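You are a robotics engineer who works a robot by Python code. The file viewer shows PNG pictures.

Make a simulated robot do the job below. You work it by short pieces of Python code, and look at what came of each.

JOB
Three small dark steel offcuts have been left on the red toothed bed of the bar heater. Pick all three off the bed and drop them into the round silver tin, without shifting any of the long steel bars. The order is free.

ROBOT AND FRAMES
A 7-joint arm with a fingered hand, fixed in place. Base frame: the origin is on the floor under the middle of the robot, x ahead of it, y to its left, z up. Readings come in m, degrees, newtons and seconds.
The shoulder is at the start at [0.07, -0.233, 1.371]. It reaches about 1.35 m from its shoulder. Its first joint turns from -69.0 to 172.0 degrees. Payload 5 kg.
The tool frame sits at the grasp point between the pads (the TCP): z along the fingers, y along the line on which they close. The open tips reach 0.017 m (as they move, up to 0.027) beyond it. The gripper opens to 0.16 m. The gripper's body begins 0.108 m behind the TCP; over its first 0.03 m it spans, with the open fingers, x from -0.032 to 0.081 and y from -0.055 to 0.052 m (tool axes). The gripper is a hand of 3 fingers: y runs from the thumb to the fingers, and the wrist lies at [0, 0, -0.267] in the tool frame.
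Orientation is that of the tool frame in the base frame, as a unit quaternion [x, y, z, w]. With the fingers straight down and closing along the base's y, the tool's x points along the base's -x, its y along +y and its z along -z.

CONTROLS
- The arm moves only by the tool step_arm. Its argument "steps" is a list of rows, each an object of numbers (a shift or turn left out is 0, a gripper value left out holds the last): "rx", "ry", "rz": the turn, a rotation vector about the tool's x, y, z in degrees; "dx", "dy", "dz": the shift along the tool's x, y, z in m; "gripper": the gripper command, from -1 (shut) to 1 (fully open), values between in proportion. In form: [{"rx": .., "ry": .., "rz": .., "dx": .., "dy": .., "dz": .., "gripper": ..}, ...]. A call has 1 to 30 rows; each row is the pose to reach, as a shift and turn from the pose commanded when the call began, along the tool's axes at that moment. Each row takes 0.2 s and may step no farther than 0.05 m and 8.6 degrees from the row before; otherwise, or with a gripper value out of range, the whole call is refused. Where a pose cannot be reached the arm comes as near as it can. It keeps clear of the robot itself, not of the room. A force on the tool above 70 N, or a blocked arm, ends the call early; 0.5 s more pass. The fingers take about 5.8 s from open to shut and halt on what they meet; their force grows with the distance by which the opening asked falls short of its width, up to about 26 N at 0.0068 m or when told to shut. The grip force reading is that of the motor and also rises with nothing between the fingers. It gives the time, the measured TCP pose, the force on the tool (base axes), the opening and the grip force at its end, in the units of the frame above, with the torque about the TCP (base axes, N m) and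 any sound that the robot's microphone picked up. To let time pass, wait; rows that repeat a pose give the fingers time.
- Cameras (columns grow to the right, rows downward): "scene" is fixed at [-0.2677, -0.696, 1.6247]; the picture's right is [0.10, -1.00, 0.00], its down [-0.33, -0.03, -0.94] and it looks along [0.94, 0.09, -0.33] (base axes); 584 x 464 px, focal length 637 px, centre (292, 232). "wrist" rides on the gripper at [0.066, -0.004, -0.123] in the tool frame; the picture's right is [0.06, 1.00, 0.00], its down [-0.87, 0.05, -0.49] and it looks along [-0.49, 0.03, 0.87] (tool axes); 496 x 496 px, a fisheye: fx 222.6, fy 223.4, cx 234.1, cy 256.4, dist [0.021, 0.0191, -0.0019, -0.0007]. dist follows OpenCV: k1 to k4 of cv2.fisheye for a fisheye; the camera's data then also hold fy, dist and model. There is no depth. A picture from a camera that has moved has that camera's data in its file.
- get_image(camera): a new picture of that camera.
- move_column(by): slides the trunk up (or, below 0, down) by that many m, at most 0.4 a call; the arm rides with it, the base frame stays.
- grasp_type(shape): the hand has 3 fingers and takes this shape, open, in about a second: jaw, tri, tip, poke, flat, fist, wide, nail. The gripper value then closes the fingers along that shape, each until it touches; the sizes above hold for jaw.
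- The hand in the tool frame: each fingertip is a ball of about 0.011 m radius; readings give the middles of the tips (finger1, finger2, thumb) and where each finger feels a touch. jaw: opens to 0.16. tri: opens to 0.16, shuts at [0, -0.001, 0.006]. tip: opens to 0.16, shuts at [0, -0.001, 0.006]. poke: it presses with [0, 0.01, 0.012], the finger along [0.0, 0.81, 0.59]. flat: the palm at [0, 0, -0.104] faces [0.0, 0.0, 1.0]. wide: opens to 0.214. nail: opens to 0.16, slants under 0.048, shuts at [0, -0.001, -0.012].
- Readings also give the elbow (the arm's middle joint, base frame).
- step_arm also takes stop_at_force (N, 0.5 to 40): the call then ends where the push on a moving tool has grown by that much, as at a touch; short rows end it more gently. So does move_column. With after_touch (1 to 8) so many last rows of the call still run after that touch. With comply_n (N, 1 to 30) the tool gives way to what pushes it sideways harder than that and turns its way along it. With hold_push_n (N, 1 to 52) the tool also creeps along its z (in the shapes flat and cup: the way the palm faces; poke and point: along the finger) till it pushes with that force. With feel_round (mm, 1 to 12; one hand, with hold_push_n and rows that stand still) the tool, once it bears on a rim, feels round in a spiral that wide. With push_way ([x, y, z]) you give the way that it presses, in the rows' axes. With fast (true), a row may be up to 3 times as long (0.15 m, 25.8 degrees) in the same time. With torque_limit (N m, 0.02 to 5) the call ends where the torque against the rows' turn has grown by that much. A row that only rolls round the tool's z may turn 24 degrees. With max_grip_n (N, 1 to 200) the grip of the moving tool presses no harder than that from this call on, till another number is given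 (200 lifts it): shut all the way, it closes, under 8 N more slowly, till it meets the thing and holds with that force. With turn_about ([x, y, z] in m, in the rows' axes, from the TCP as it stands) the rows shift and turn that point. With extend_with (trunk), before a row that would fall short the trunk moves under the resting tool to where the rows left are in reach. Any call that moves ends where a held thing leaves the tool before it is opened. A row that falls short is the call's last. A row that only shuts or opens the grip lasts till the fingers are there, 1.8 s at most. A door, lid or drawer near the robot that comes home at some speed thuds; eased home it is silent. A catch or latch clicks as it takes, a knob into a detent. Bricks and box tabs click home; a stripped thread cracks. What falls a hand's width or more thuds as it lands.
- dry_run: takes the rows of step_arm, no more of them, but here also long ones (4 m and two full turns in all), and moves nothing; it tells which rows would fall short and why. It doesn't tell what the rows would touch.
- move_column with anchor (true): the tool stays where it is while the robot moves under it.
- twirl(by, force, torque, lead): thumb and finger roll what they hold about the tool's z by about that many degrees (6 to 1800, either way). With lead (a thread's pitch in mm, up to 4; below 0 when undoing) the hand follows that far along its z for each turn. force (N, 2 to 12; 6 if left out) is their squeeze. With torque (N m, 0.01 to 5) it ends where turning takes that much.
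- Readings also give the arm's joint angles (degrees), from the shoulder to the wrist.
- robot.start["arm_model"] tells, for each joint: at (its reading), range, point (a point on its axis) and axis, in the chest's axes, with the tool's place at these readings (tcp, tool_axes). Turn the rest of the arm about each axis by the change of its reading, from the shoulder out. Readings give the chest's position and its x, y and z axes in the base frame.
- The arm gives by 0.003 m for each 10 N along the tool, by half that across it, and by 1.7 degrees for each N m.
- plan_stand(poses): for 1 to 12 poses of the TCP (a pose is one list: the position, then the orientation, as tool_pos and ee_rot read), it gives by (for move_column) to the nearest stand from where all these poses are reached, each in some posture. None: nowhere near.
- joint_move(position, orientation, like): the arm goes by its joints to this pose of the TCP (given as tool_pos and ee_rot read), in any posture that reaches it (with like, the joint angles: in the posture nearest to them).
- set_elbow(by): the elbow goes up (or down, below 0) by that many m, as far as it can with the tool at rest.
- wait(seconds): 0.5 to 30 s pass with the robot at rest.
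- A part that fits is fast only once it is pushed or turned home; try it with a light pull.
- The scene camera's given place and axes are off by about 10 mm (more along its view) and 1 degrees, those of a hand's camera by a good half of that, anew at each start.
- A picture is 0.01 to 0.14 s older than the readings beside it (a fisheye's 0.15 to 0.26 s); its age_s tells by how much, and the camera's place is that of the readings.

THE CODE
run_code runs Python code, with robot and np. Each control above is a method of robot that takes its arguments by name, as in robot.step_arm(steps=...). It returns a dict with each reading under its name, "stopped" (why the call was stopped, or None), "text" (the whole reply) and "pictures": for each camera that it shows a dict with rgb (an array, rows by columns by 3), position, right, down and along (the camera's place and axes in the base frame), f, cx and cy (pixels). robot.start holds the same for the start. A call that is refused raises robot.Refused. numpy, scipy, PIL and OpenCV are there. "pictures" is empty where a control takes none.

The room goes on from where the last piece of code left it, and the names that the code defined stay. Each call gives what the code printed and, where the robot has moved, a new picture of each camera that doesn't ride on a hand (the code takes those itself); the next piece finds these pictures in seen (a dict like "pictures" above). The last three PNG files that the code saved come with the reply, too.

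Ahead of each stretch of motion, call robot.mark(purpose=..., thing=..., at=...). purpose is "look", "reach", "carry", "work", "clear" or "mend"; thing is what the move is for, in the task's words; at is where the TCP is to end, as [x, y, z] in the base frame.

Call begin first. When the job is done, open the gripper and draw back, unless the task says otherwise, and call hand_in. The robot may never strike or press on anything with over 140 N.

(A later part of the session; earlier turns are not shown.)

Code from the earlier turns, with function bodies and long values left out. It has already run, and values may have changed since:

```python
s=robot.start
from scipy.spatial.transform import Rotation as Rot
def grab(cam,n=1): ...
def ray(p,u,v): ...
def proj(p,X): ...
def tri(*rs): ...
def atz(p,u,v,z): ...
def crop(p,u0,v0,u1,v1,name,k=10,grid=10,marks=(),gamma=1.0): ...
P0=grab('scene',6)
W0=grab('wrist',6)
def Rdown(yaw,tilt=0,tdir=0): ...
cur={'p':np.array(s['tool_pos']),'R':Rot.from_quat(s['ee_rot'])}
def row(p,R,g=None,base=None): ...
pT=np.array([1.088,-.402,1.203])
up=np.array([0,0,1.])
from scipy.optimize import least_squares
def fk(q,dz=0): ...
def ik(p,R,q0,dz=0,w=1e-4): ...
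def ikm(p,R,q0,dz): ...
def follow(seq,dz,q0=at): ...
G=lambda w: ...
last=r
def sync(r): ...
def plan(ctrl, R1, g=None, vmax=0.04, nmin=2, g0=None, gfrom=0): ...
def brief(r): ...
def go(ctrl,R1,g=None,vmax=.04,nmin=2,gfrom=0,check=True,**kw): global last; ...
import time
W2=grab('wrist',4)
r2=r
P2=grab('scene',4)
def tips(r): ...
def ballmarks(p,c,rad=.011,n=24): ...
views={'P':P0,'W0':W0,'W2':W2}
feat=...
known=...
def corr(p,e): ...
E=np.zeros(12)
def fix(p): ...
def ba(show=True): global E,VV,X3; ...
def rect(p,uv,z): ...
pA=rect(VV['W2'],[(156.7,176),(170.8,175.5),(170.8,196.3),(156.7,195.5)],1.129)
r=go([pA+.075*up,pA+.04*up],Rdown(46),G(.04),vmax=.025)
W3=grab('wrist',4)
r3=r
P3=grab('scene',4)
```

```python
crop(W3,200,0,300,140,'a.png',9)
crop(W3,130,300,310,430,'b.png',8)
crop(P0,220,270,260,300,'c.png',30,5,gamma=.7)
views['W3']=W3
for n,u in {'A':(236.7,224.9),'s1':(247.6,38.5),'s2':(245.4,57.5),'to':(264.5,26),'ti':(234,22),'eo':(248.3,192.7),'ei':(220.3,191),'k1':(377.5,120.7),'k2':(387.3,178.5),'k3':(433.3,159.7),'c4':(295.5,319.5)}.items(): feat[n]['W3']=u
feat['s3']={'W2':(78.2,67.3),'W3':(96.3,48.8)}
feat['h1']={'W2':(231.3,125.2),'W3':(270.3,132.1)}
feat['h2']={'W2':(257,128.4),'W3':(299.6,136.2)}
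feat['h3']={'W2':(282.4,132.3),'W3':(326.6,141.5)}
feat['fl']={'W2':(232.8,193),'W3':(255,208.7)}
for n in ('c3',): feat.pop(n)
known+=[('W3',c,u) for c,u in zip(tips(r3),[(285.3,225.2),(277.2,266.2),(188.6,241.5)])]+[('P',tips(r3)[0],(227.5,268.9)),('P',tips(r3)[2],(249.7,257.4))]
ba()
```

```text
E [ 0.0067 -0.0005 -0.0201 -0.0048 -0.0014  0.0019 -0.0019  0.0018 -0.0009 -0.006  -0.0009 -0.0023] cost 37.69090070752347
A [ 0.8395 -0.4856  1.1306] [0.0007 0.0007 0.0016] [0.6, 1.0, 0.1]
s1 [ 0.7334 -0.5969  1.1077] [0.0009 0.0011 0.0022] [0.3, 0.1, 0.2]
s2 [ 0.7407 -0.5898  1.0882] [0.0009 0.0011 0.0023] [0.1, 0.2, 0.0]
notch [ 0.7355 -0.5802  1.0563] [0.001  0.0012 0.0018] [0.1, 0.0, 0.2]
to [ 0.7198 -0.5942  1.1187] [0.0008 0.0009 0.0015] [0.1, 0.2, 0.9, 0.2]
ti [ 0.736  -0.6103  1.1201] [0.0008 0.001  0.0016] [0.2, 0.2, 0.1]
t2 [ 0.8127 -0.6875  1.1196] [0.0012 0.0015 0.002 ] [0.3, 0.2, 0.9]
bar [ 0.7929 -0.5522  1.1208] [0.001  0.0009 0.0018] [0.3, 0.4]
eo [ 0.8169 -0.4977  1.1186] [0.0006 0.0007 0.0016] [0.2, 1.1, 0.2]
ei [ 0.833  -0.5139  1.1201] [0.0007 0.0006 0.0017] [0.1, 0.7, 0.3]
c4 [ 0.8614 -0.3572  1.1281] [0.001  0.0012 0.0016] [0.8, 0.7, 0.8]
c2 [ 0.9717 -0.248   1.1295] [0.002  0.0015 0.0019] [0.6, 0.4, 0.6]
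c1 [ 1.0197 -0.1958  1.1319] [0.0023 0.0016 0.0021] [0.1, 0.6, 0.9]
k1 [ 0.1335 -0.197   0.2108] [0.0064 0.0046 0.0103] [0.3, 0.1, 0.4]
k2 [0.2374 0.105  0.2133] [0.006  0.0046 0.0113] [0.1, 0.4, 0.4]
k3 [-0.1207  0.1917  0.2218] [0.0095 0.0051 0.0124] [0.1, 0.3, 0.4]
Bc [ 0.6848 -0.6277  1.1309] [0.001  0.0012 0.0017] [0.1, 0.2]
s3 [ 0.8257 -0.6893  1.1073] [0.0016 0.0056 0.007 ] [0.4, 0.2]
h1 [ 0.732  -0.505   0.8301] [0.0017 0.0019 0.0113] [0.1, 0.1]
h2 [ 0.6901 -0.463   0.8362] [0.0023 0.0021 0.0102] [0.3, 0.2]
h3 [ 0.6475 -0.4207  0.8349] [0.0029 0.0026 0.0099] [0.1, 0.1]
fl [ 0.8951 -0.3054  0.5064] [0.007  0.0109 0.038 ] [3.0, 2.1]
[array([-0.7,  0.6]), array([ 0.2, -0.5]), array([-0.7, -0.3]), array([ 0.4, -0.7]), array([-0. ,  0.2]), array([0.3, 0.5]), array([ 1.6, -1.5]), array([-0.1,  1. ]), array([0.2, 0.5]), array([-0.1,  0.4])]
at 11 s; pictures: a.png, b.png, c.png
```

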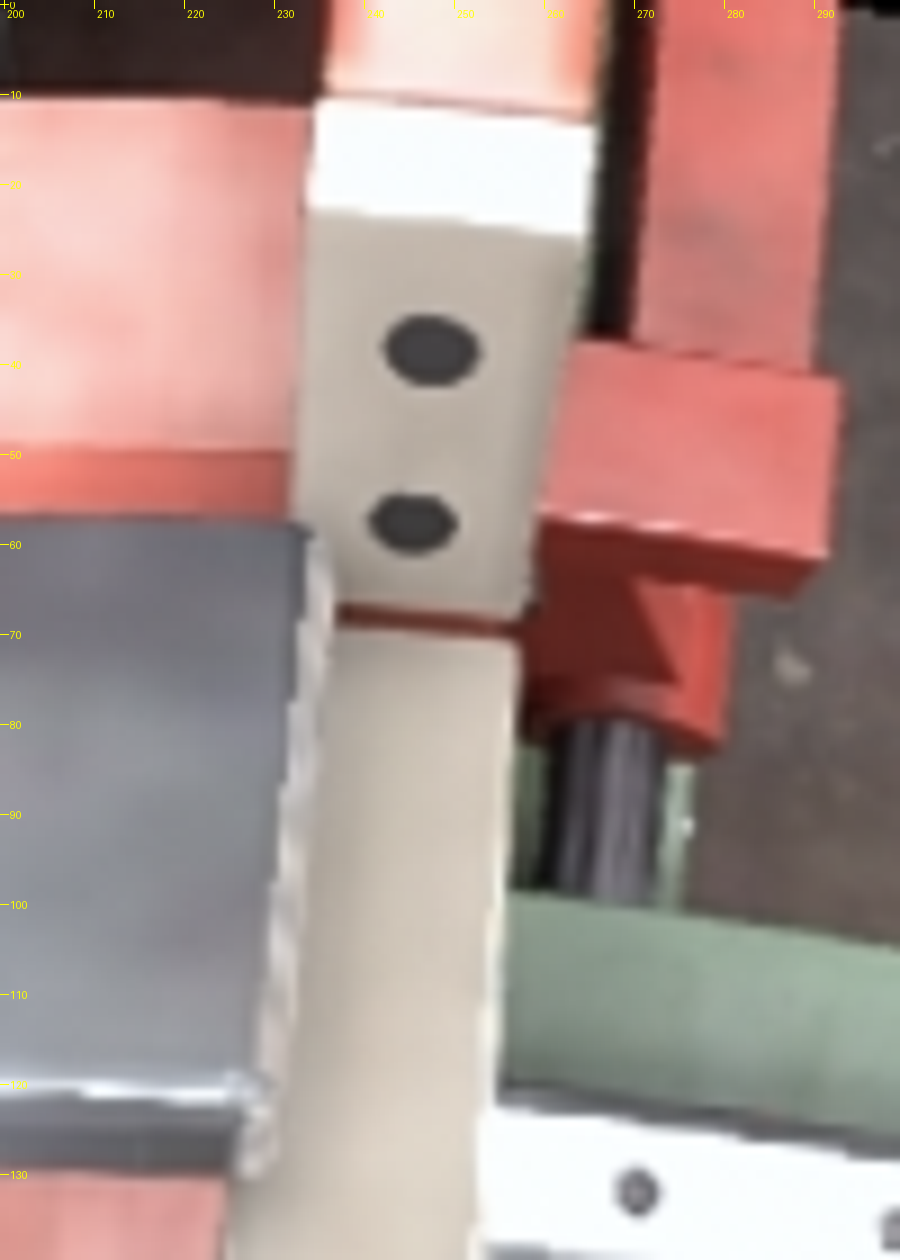

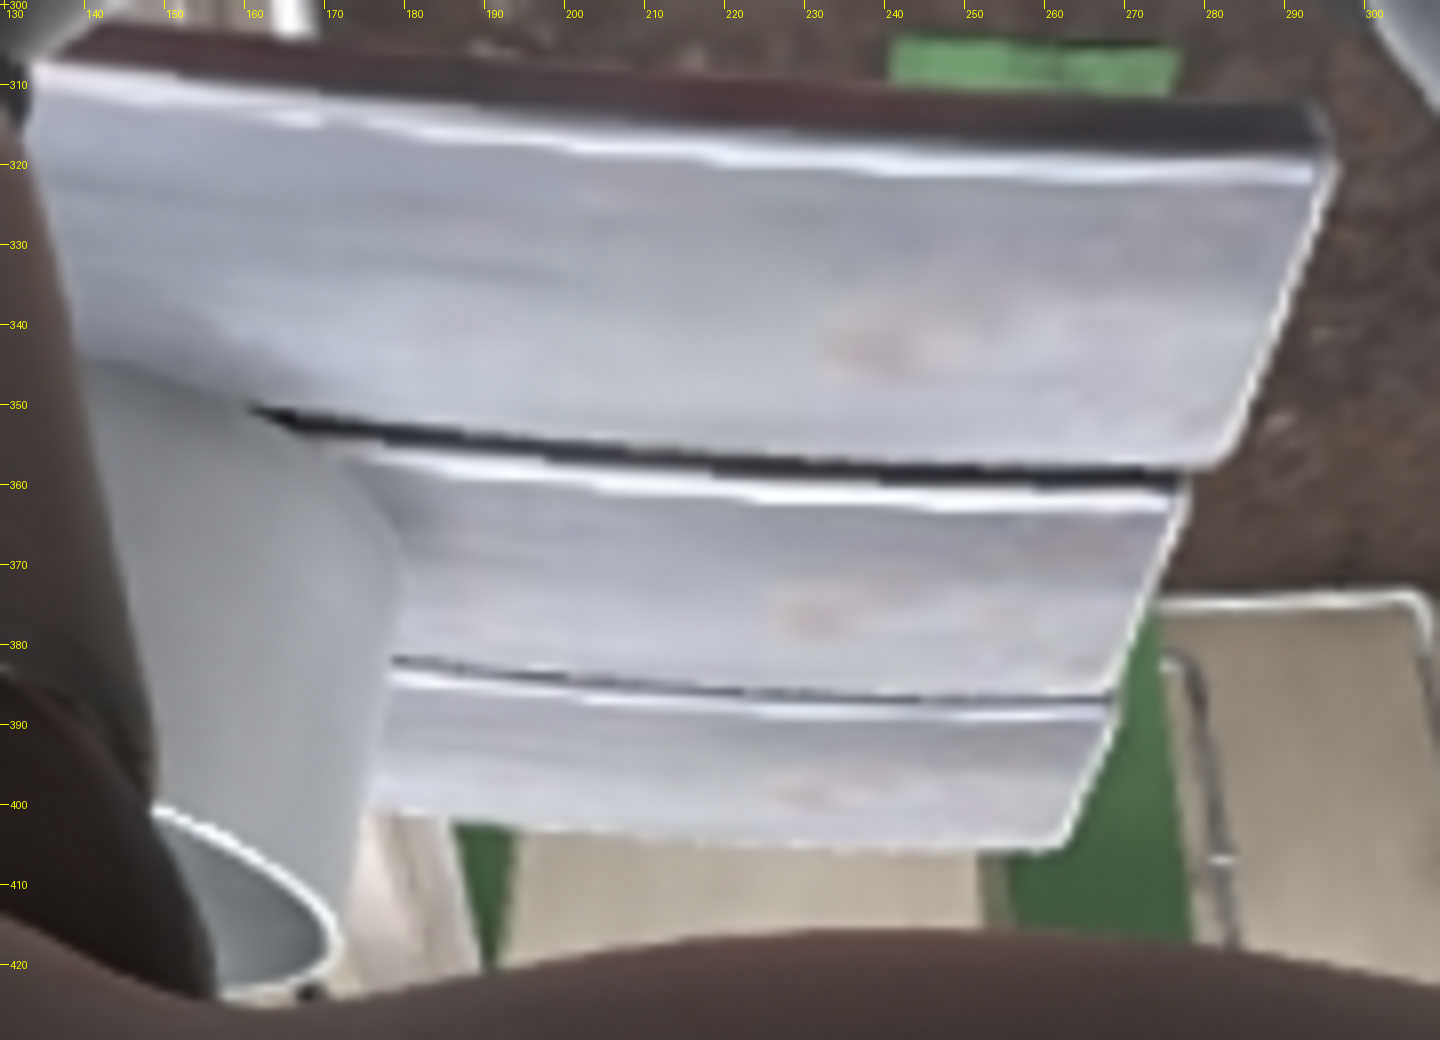

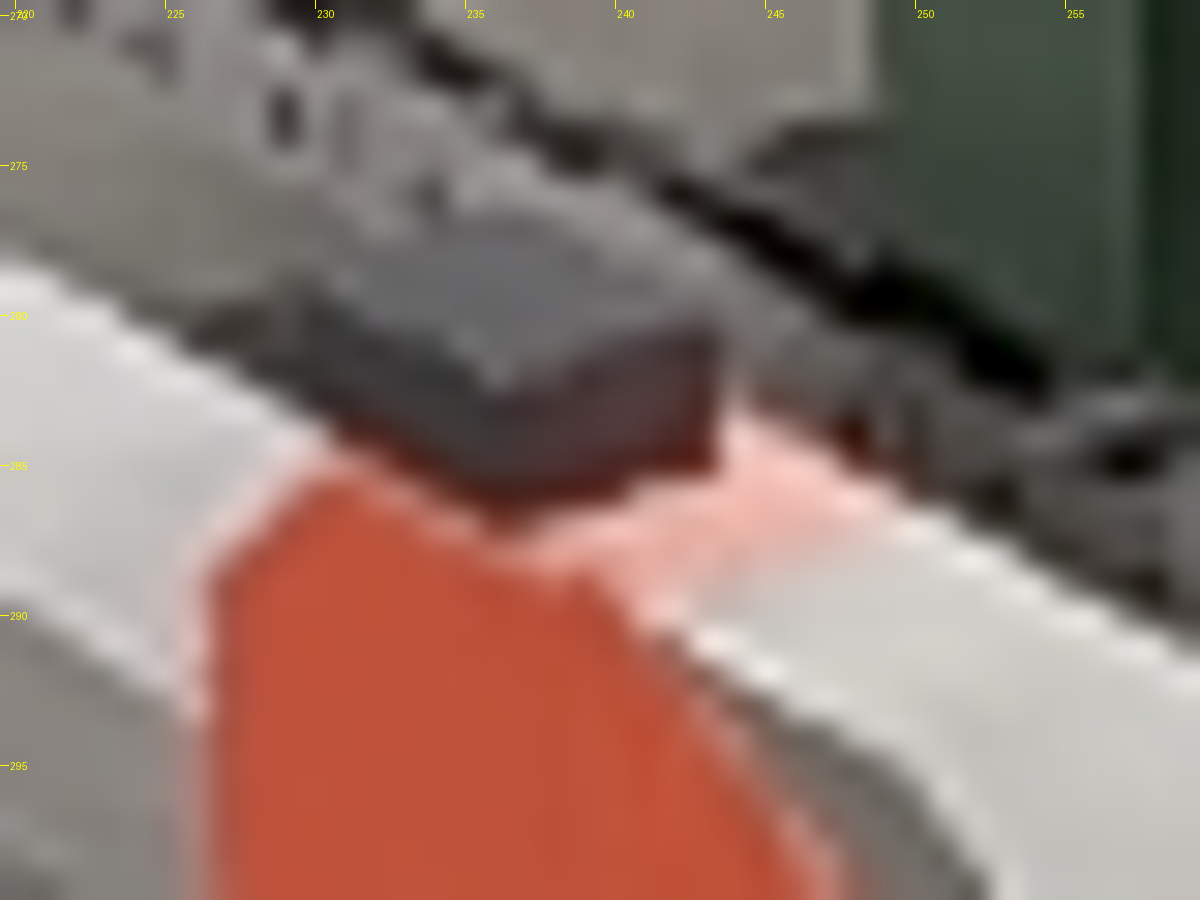

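```python
feat['A']['P']=(236.2,279.5);feat.pop('fl');feat['ti']['W3']=(233.5,22.5);feat['to']['W3']=(264.8,26)
ba(show=['A','eo','ei'])
pA=rect(VV['W3'],[(226.7,210.7),(249,212.3),(245.8,239.3),(225.3,237.7)],X3['A'][2])
rim={'P':[(197.8,209),(243,207.8),(222,201.7),(218,215),(204,213.6),(237,213.2),(235,203),(205,204.2)],'W3':[(149,400.7),(160,405.6),(167,410.7),(171.3,417.5),(168,421.5),(158,423.5)]}
def ft(x): return [np.linalg.norm(atz(VV[v],*u,x[2])[:2]-x[:2])-x[3] for v in rim for u in rim[v]]
t=least_squares(ft,[1.09,-.4,1.2,.05]);print(t.x,t.fun);pT=t.x[:3]
def off(): return np.array(last['tool_pos'])-cur['p']
Rg=Rdown(45.5)
tg=pA+.0035*up+Rg.apply([0,-.001,0]);print(tg)
r=go([tg-off()],Rg,G(.036),vmax=.012,stop_at_force=6)
time.sleep(.4)
W4=grab('wrist',4);r4=r;P4=grab('scene',4)
crop(W4,170,160,320,300,'b.png',9,marks=[proj(fix(W4),pA)])
crop(P4,205,250,275,310,'c.png',16,gamma=.7)
```

```text
E [ 0.0068 -0.0007 -0.0204 -0.005  -0.0015  0.002  -0.0019  0.0018 -0.001  -0.0062 -0.0008 -0.0022] cost 24.989896240943345
A [ 0.8393 -0.4859  1.1314] [0.0007 0.0006 0.0016] [0.3, 0.6, 0.0]
eo [ 0.8169 -0.4977  1.1185] [0.0006 0.0007 0.0016] [0.2, 1.1, 0.2]
ei [ 0.8331 -0.5139  1.12  ] [0.0007 0.0006 0.0017] [0.1, 0.7, 0.3]
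[array([-0.7,  0.6]), array([ 0.2, -0.4]), array([-0.6, -0.3]), array([ 0.4, -0.7]), array([-0. ,  0.2]), array([0.2, 0.5]), array([ 1.6, -1.6]), array([-0.1,  0.9]), array([0.3, 0.4]), array([-0.1,  0.3])]
centre [ 0.8395 -0.4856  1.1314] sides [0.0175 0.0236 0.017  0.0234] az [ 135.4   44.6  -45.3 -134.1]
[ 1.0785 -0.4084  1.1999  0.0516] [ 0.0007 -0.0014  0.0013 -0.0025 -0.0004  0.0021 -0.0008  0.0006  0.0004  0.0015  0.0004 -0.0003 -0.0008 -0.0008]
[ 0.8402 -0.4863  1.1349]
stopped None
time 13.6
tool_pos [0.8398, -0.488, 1.1332]
ee_rot [-0.386, 0.922, -0.001, 0.0]
wrist_force [0.4, -0.2, -0.2]
width 0.036
grasp_force 0.0
fingertips [[0.0148, 0.0276, 0.0058], [-0.0154, 0.0282, 0.0059], [-0.0002, -0.0305, 0.005]]
joint angles [108.4, 47.6, -127.5, 84.6, -67.6, 13.9, -9.6]
joints allow a turn about the tool's z of [190.0, -160.0]
err [-0.0023 -0.0004  0.0026] [-0.1057 -0.0443 -0.0663]
at 14 s; pictures: scene, b.png, c.png
```

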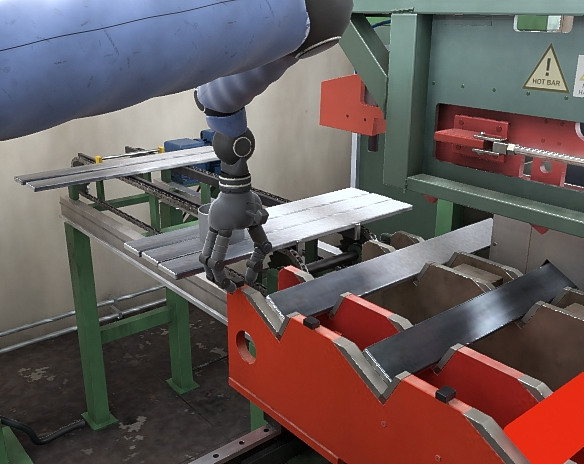

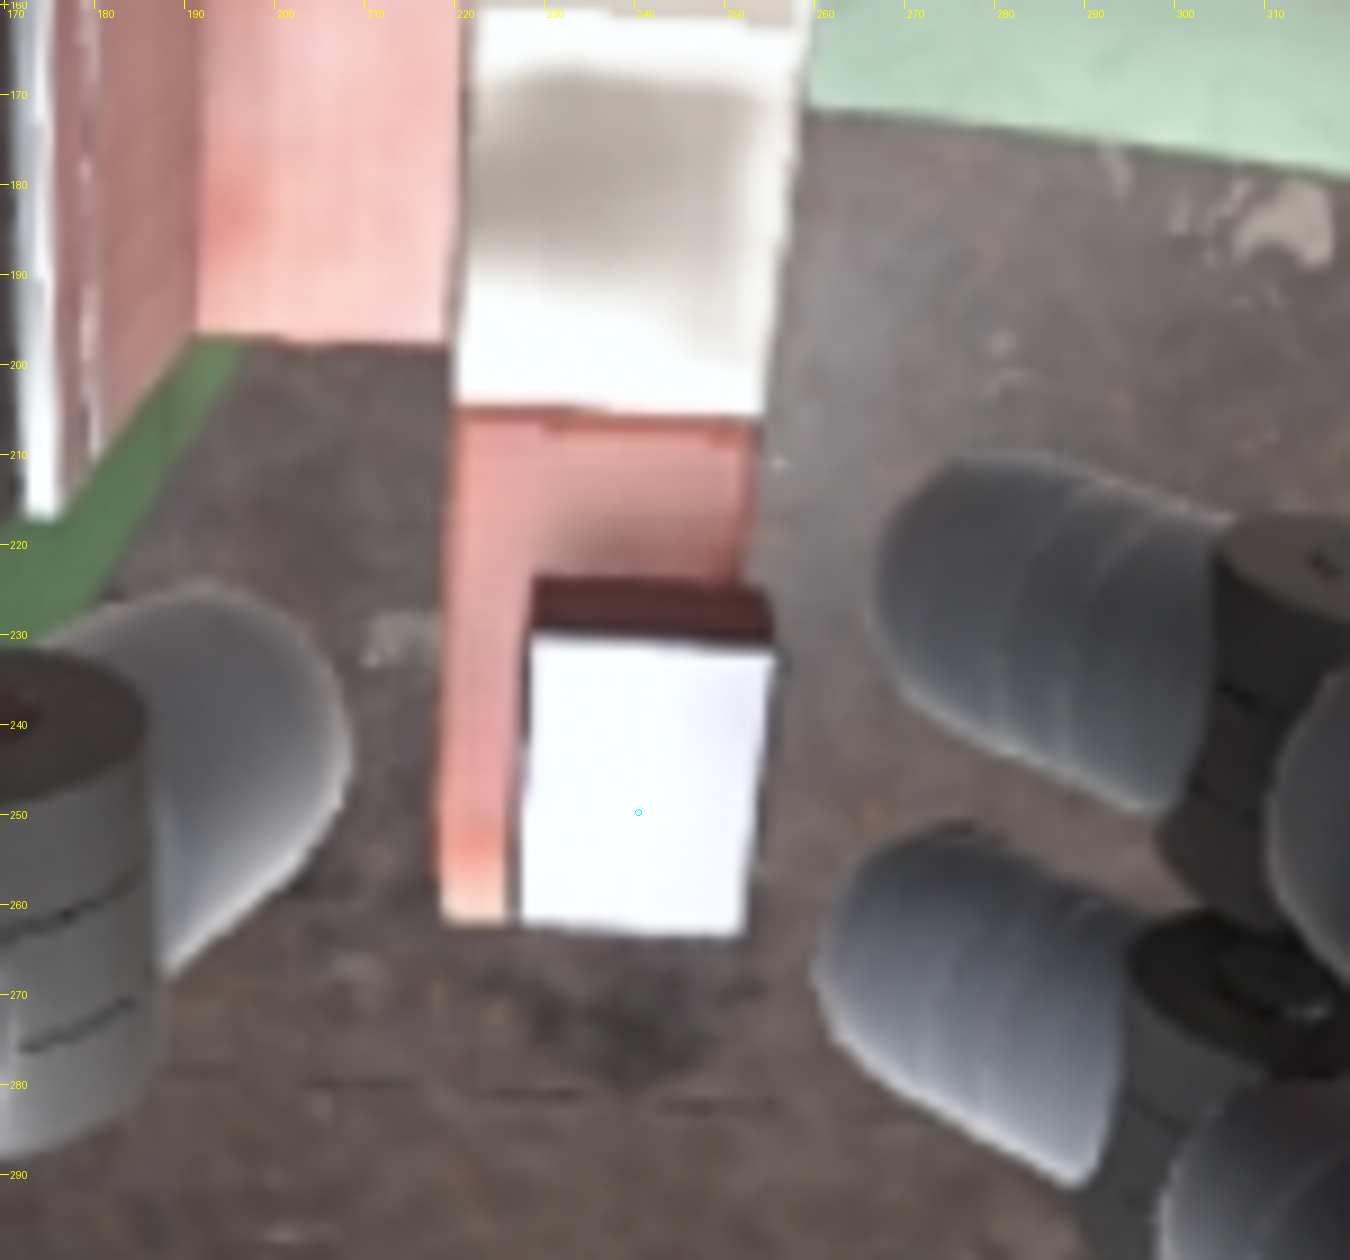

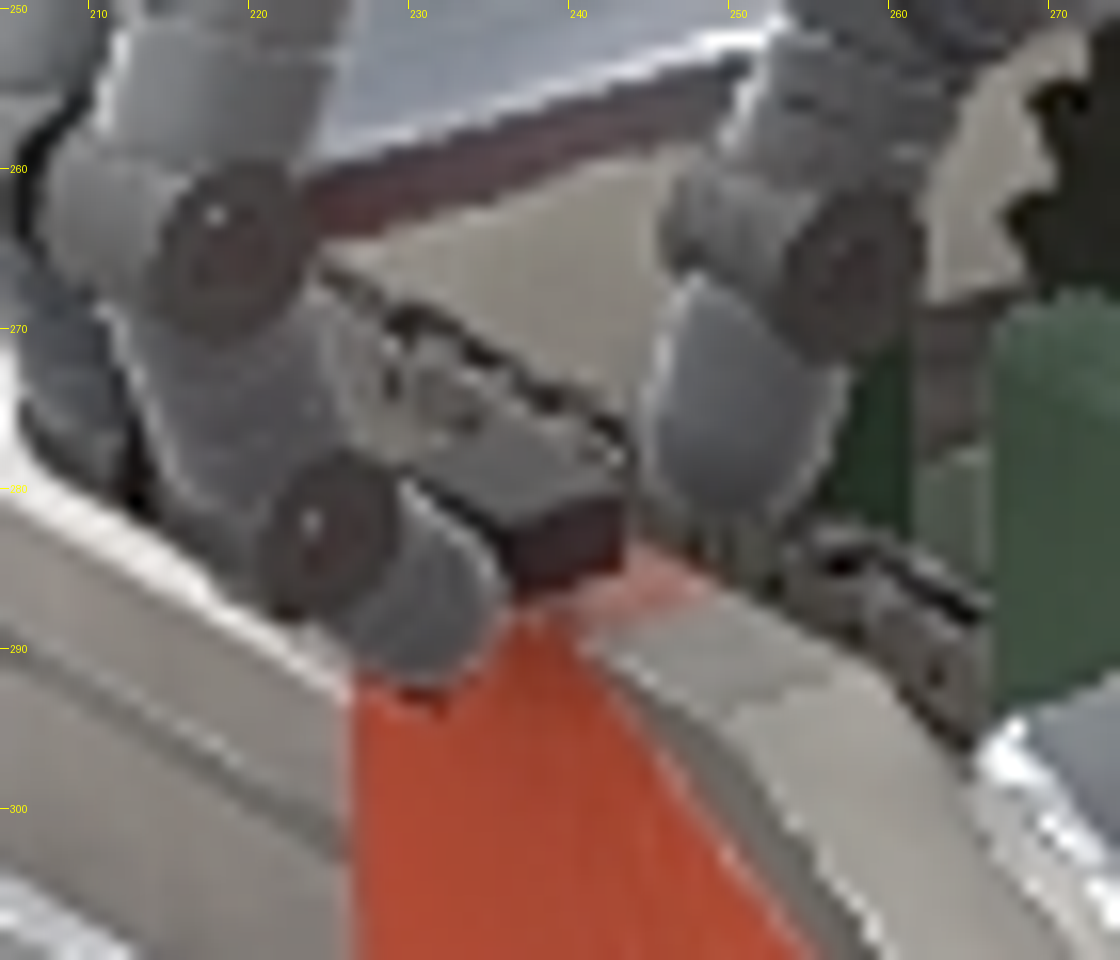

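```python
r=robot.step_arm(steps=[{'gripper':-1}],max_grip_n=9);last=r;print(r['text'])
time.sleep(.3)
W5=grab('wrist',2);P5=grab('scene',2)
crop(W5,170,160,320,300,'b.png',8)
crop(P5,205,250,275,310,'c.png',14,gamma=.7)
```

```text
time: 15.4
tool_pos: [0.8402, -0.4877, 1.1336]
ee_rot: [-0.386, 0.922, -0.001, 0.0]
wrist_force: [1.5, -1.0, 1.7]
mean force: [0.34, -0.4, 0.16]
wrist_torque: [-0.06, -0.03, 0.02]
width: 0.0143
grasp_force: 8.4
shape: tip
fingertips: [[0.0147, 0.0177, 0.0059], [-0.0149, 0.0174, 0.0055], [0.0001, -0.0168, 0.005]]
touch: [[0.0112, 0.0106, 0.0064], [-0.0129, 0.01, 0.0058], [-0.0001, -0.0084, 0.0075]]
joint angles: [108.4, 47.6, -127.4, 84.6, -67.7, 13.8, -9.6]
elbow: [0.4581, -0.629, 1.6447]
joints allow a turn about the tool's z of: [190.0, -160.0]
trunk travel left (down, up): [-0.931, 0.009]
chest position: [0.0073, -0.0076, 1.5407]
chest axes: [[1.0, 0.0, -0.0049], [0.0, 1.0, 0.0052], [0.0049, -0.0052, 1.0]]
at 15 s; pictures: scene, b.png, c.png
```

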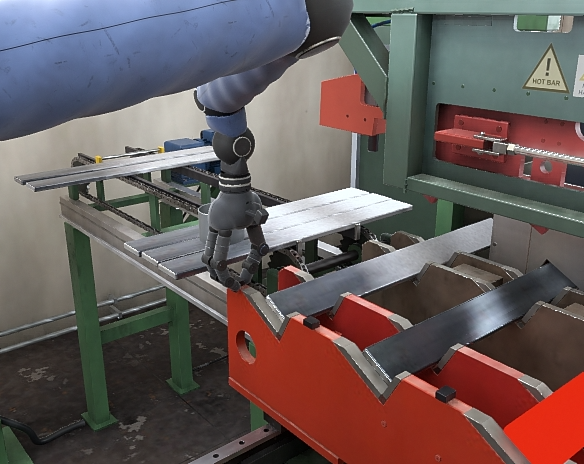

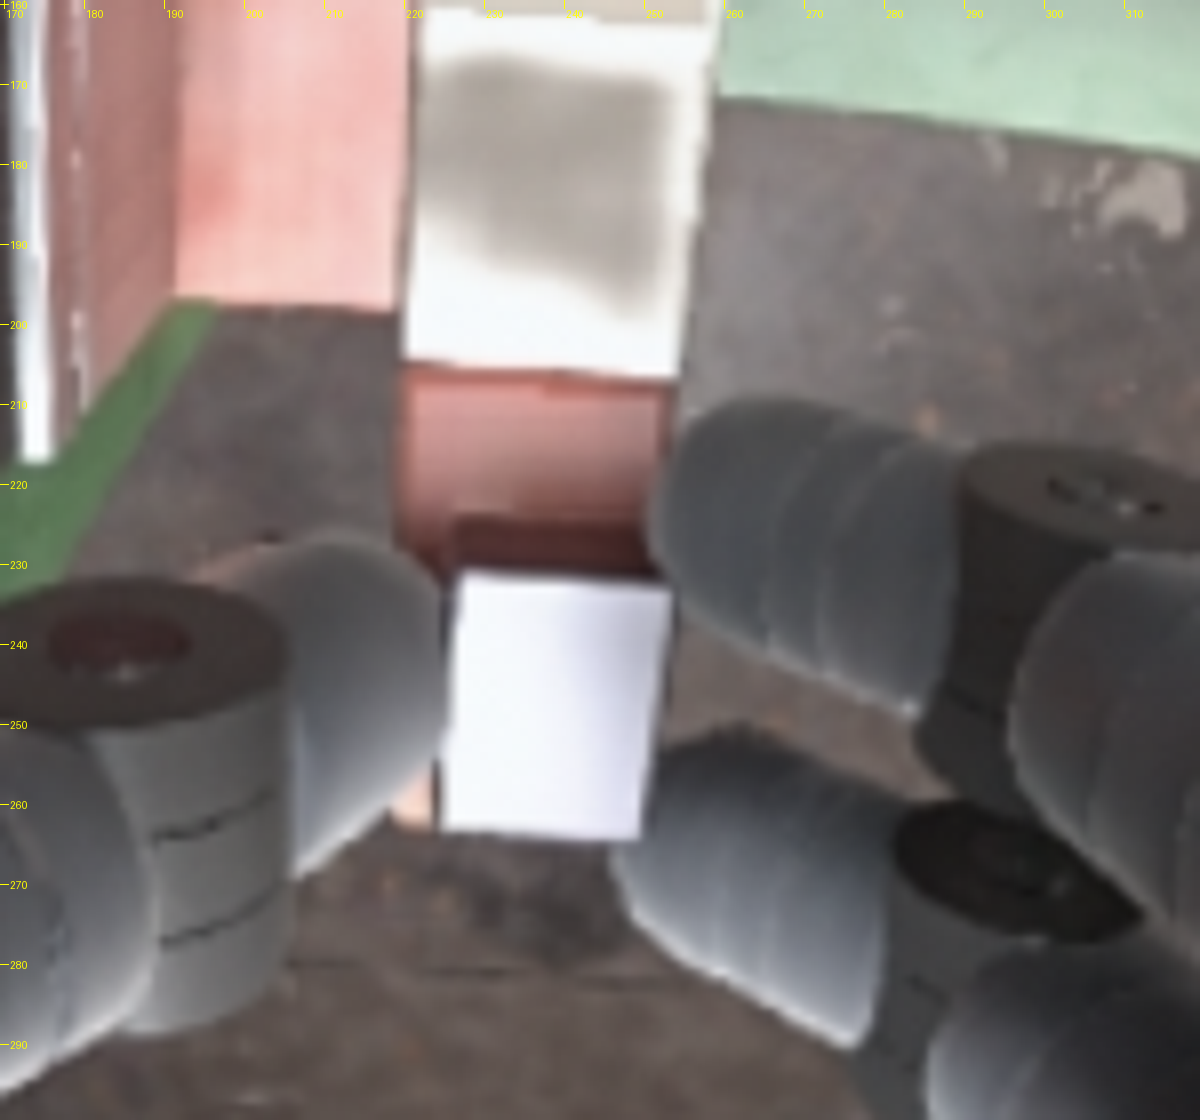

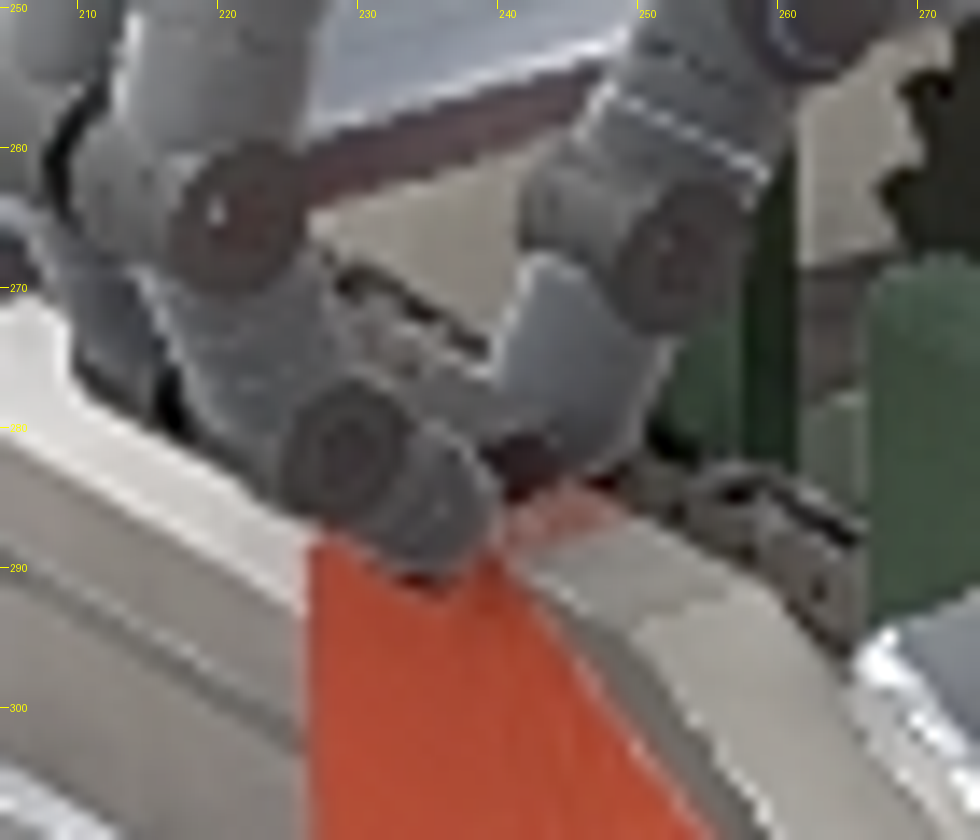

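```python
Rt=Rdown(45.5,15,0)
drop=pT+.012*up+Rt.apply([0,-.004,0])
print(robot.dry_run(steps=[row(cur['p']+.1*up,Rg),row(drop+.03*up,Rt),row(drop,Rt)])['text'])
robot.mark(purpose='carry',thing='first steel offcut',at=[float(x) for x in drop])
r=go([cur['p']+.02*up],Rg,vmax=.008)
time.sleep(.3)
W5=grab('wrist',2);P5=grab('scene',2)
crop(W5,170,160,320,300,'b.png',6)
crop(P5,205,240,275,300,'c.png',12,gamma=.7)
```

```text
every row is in reach
fingertips at the last pose, as now bent (base frame): [[1.059, -0.409, 1.204], [1.079, -0.388, 1.21], [1.093, -0.423, 1.215]]
stopped None
time 16.8
tool_pos [0.8408, -0.4885, 1.154]
ee_rot [-0.386, 0.922, -0.001, 0.0]
wrist_force [-0.4, 0.3, 0.0]
width 0.0143
grasp_force 8.7
fingertips [[0.0147, 0.0177, 0.0059], [-0.0149, 0.0174, 0.0055], [0.0001, -0.0168, 0.005]]
joint angles [109.8, 47.8, -126.9, 84.9, -69.3, 14.5, -9.8]
touch [[0.011, 0.011, 0.0068], [-0.013, 0.0102, 0.0062], [0.0001, -0.0076, 0.0044]]
joints allow a turn about the tool's z of [180.0, -160.0]
err [-0.0013 -0.0009  0.0034] [-0.1057 -0.0443 -0.0663]
at 17 s; pictures: scene, b.png, c.png
```

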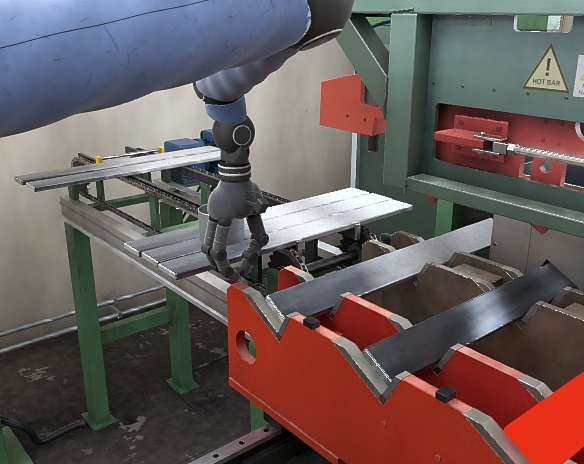

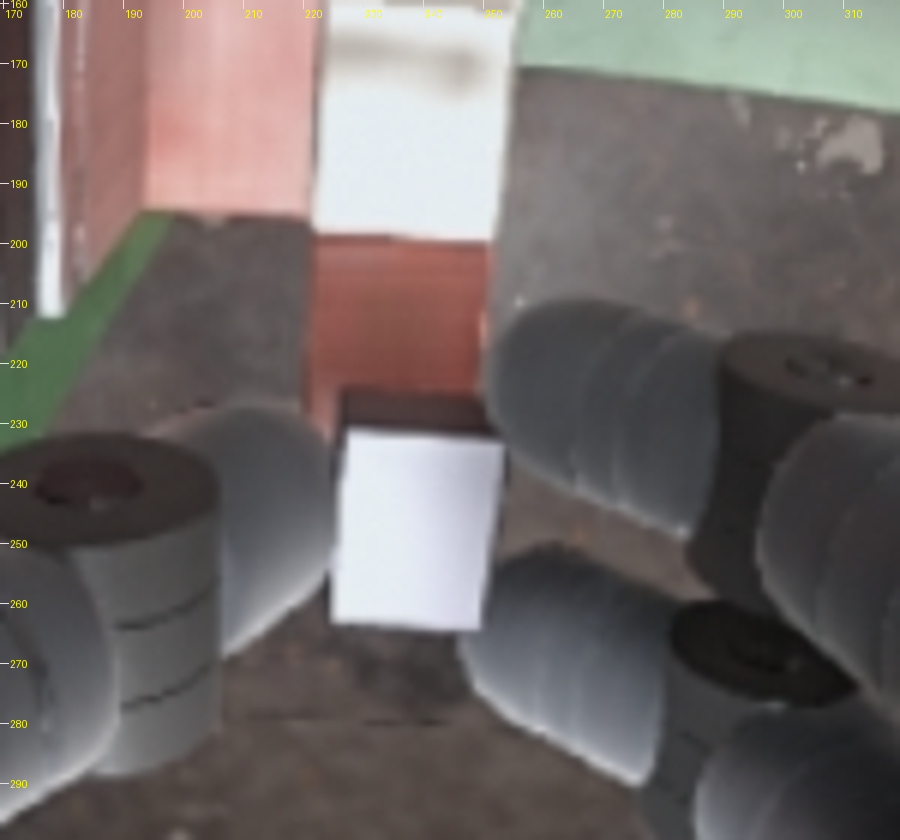

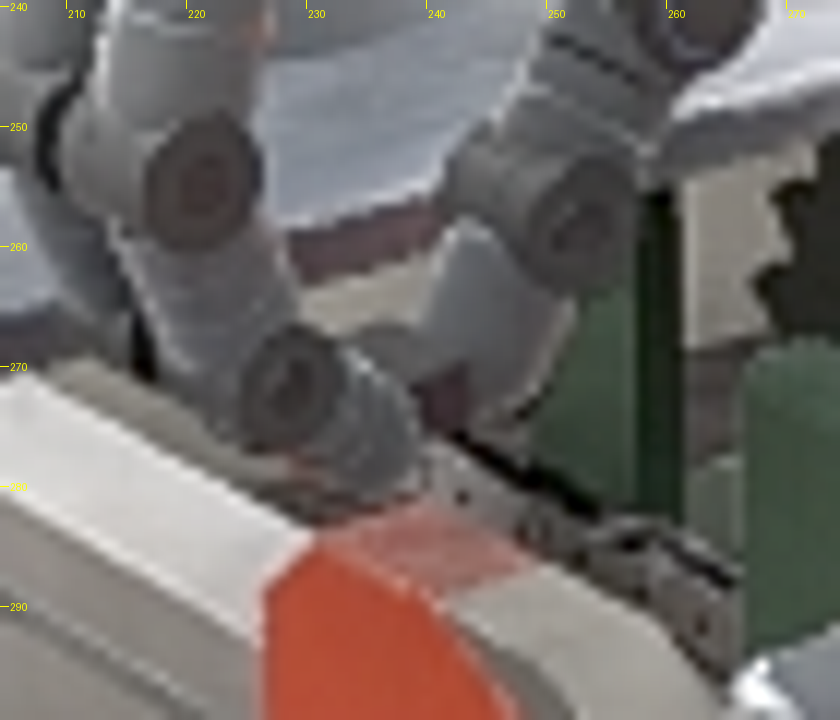

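```python
d=drop-off()
r=go([cur['p']+.11*up,d+.08*up,d],Rt,vmax=.03)
time.sleep(.3)
W6=grab('wrist',3);P6=grab('scene',2)
circ=lambda z:[np.array([pT[0]+.0516*np.cos(a),pT[1]+.0516*np.sin(a),z]) for a in np.linspace(0,6.28,30)]
tp=np.array(r['tool_pos'])
crop(W6,100,100,400,400,'b.png',4,50,marks=[proj(fix(W6),x) for x in circ(1.2)+[np.r_[tp[:2],1.132]]])
crop(P6,170,160,270,260,'c.png',9,gamma=.8)
```

```text
stopped None
time 21.0
tool_pos [1.0801, -0.4115, 1.2121]
ee_rot [-0.384, 0.914, -0.052, 0.12]
wrist_force [0.6, 0.3, 0.1]
width 0.0143
grasp_force 9.0
fingertips [[0.0155, 0.0172, 0.0058], [-0.0154, 0.0177, 0.0052], [-0.0003, -0.0176, 0.0053]]
joint angles [104.4, 30.0, -123.3, 56.1, -60.7, 16.9, -14.7]
touch [[0.0101, 0.01, 0.006], [-0.0134, 0.0086, 0.0063], [0.0, -0.0078, 0.0043]]
joints allow a turn about the tool's z of [200.0, -170.0]
err [-0.0024 -0.0012  0.0028] [-0.186  -0.0289  0.0531]
at 21 s; pictures: scene, b.png, c.png
```

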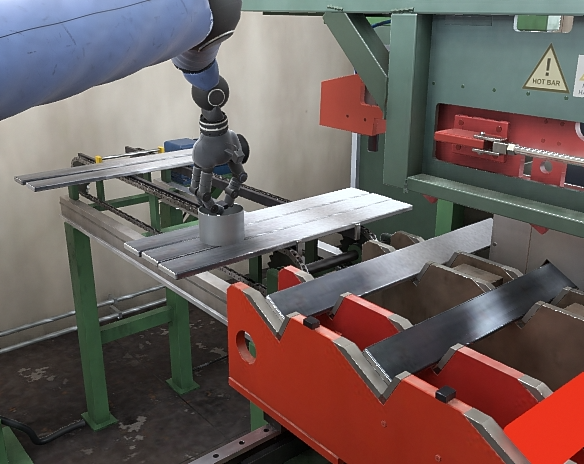

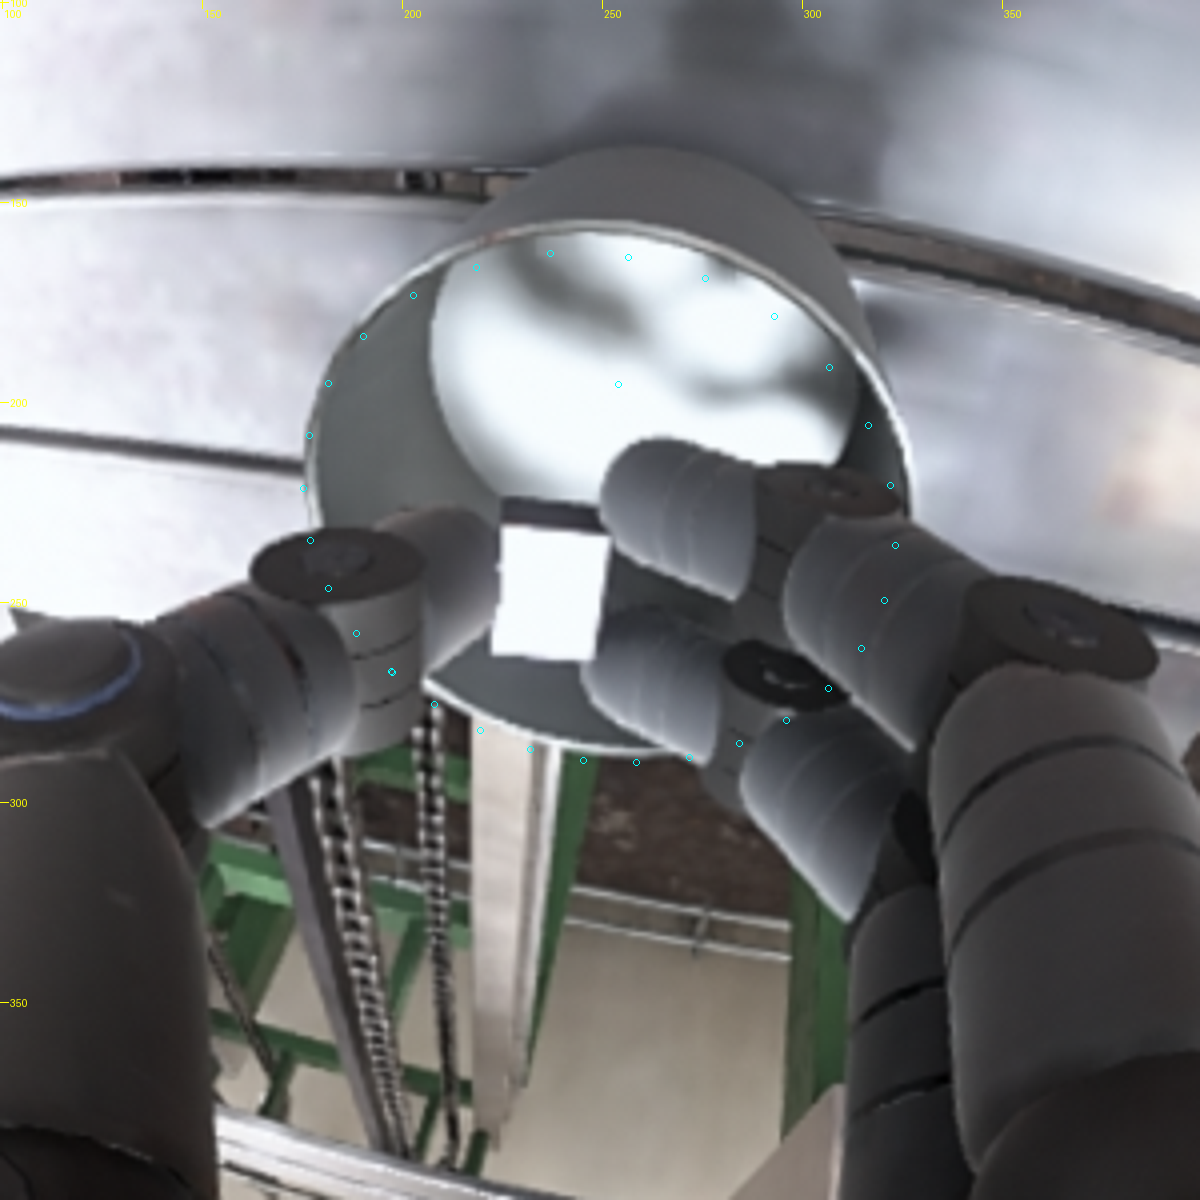

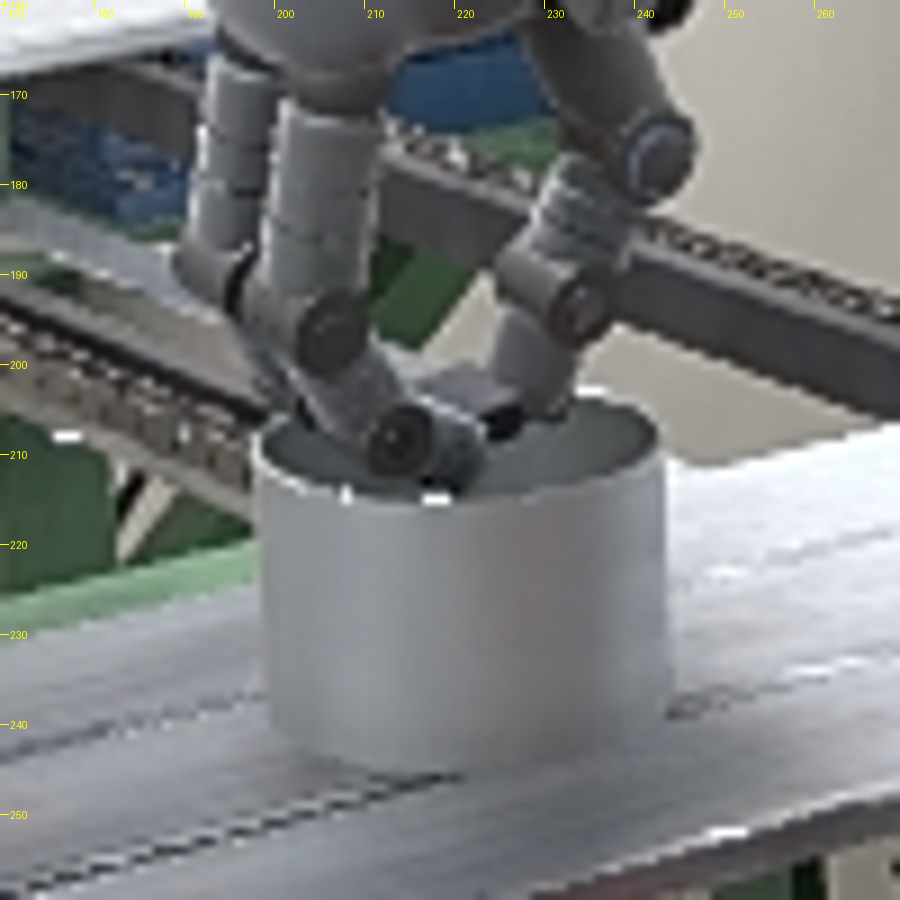

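```python
robot.mark(purpose='clear',thing='first steel offcut',at=[float(x) for x in drop])
r=robot.step_arm(steps=[{'gripper':G(.03)}]);last=r;brief(r)
time.sleep(.4)
W7=grab('wrist',2)
crop(W7,150,120,350,320,'b.png',5,50)
VV['W6']=fix(W6);rim['W6']=[(250,155.5),(222,159.5),(195,175),(177,215),(179,229),(206,270),(235,283),(258,287),(326,214),(314,187),(290,167)]
t=least_squares(ft,[1.09,-.4,1.2,.05]);print(t.x,np.abs(t.fun).max());pT=t.x[:3]
pB=rect(VV['P'],[(302.7,319.3),(312,323.7),(319.3,320),(310,315.3)],1.131)
pC=rect(VV['P'],[(435,391),(445.3,396),(455.8,390),(445.7,384.6)],1.131)
for tl in (0,10):
    Rb=Rdown(48,tl,48)
    print(robot.dry_run(steps=plan([cur['p']+.08*up,pB+.14*up,pB+.04*up],Rb,vmax=.04))['text'])
```

```text
stopped None
time 22.4
tool_pos [1.0805, -0.411, 1.2122]
ee_rot [-0.384, 0.914, -0.052, 0.12]
wrist_force [0.7, -0.3, -0.6]
width 0.0302
grasp_force 0.1
fingertips [[0.0152, 0.025, 0.0063], [-0.0148, 0.0254, 0.0055], [-0.0003, -0.0269, 0.0047]]
joint angles [104.3, 29.9, -123.3, 56.0, -60.8, 17.0, -14.8]
mean force [-0.03, 0.04, -0.25]
joints allow a turn about the tool's z of [200.0, -170.0]
[ 1.0732 -0.4106  1.2016  0.051 ] 0.002053456720547131
centre [ 0.6844 -0.6416  1.131 ] sides [0.0222 0.0185 0.0233 0.0196] az [-130.7  -38.2   46.6  144.8]
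centre [ 0.49   -0.8415  1.131 ] sides [0.0167 0.0229 0.0173 0.0242] az [-130.8  -45.5   44.7  136.2]
every row is in reach
fingertips at the last pose, as now bent (base frame): [[0.654, -0.635, 1.168], [0.675, -0.613, 1.168], [0.703, -0.659, 1.169]]
every row is in reach
fingertips at the last pose, as now bent (base frame): [[0.655, -0.635, 1.165], [0.675, -0.613, 1.171], [0.704, -0.659, 1.169]]
at 22 s; pictures: scene, b.png
```

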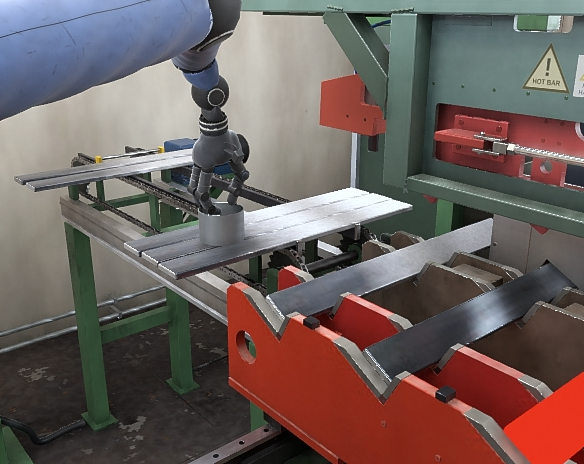

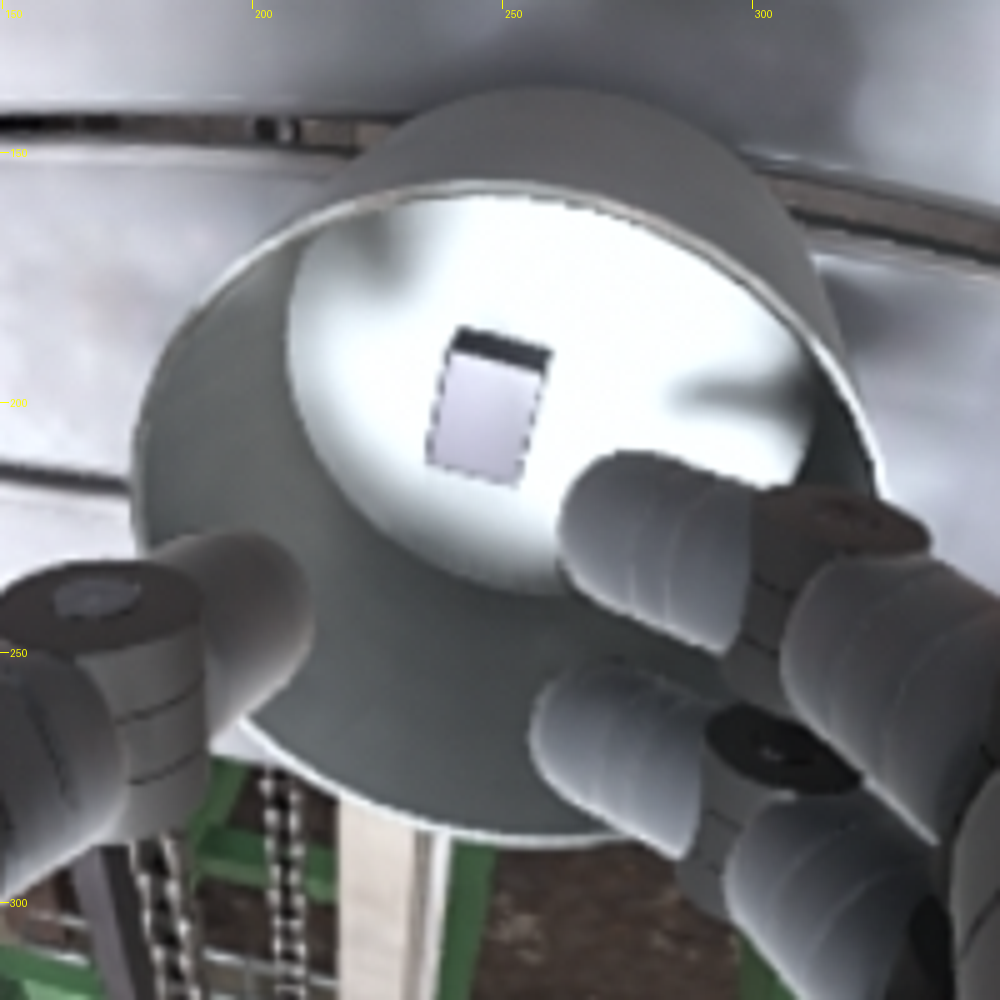

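```python
robot.mark(purpose='reach',thing='second steel offcut',at=[float(x) for x in pB+.003*up])
Rb=Rdown(48)
d=pB+.04*up-off()
r=go([cur['p']+.09*up,d+.09*up,d],Rb,G(.04),vmax=.04,gfrom=.3)
time.sleep(.4)
W8=grab('wrist',4);r8=r;P8=grab('scene',4);crop(W8,0,0,496,496,'a.png',3,50,marks=[proj(fix(W8),x) for x in list(X3.values())+[pB,pC]])
crop(W8,170,160,320,310,'b.png',9)
crop(P0,290,305,330,335,'c.png',30,5,gamma=.7)
```

```text
stopped None
time 26.9
tool_pos [0.6874, -0.6398, 1.1722]
ee_rot [-0.407, 0.914, 0.001, 0.0]
wrist_force [0.8, 0.3, -0.4]
width 0.0383
grasp_force 0.0
fingertips [[0.0149, 0.0308, 0.0071], [-0.0152, 0.0301, 0.007], [0.0004, -0.0319, 0.0051]]
joint angles [121.3, 68.5, -133.2, 97.2, -75.1, 8.9, -22.3]
joints allow a turn about the tool's z of [190.0, -150.0]
err [0.0009 0.0011 0.0041] [0.1046 0.0466 0.0064]
at 27 s; pictures: scene, a.png, b.png, c.png
```

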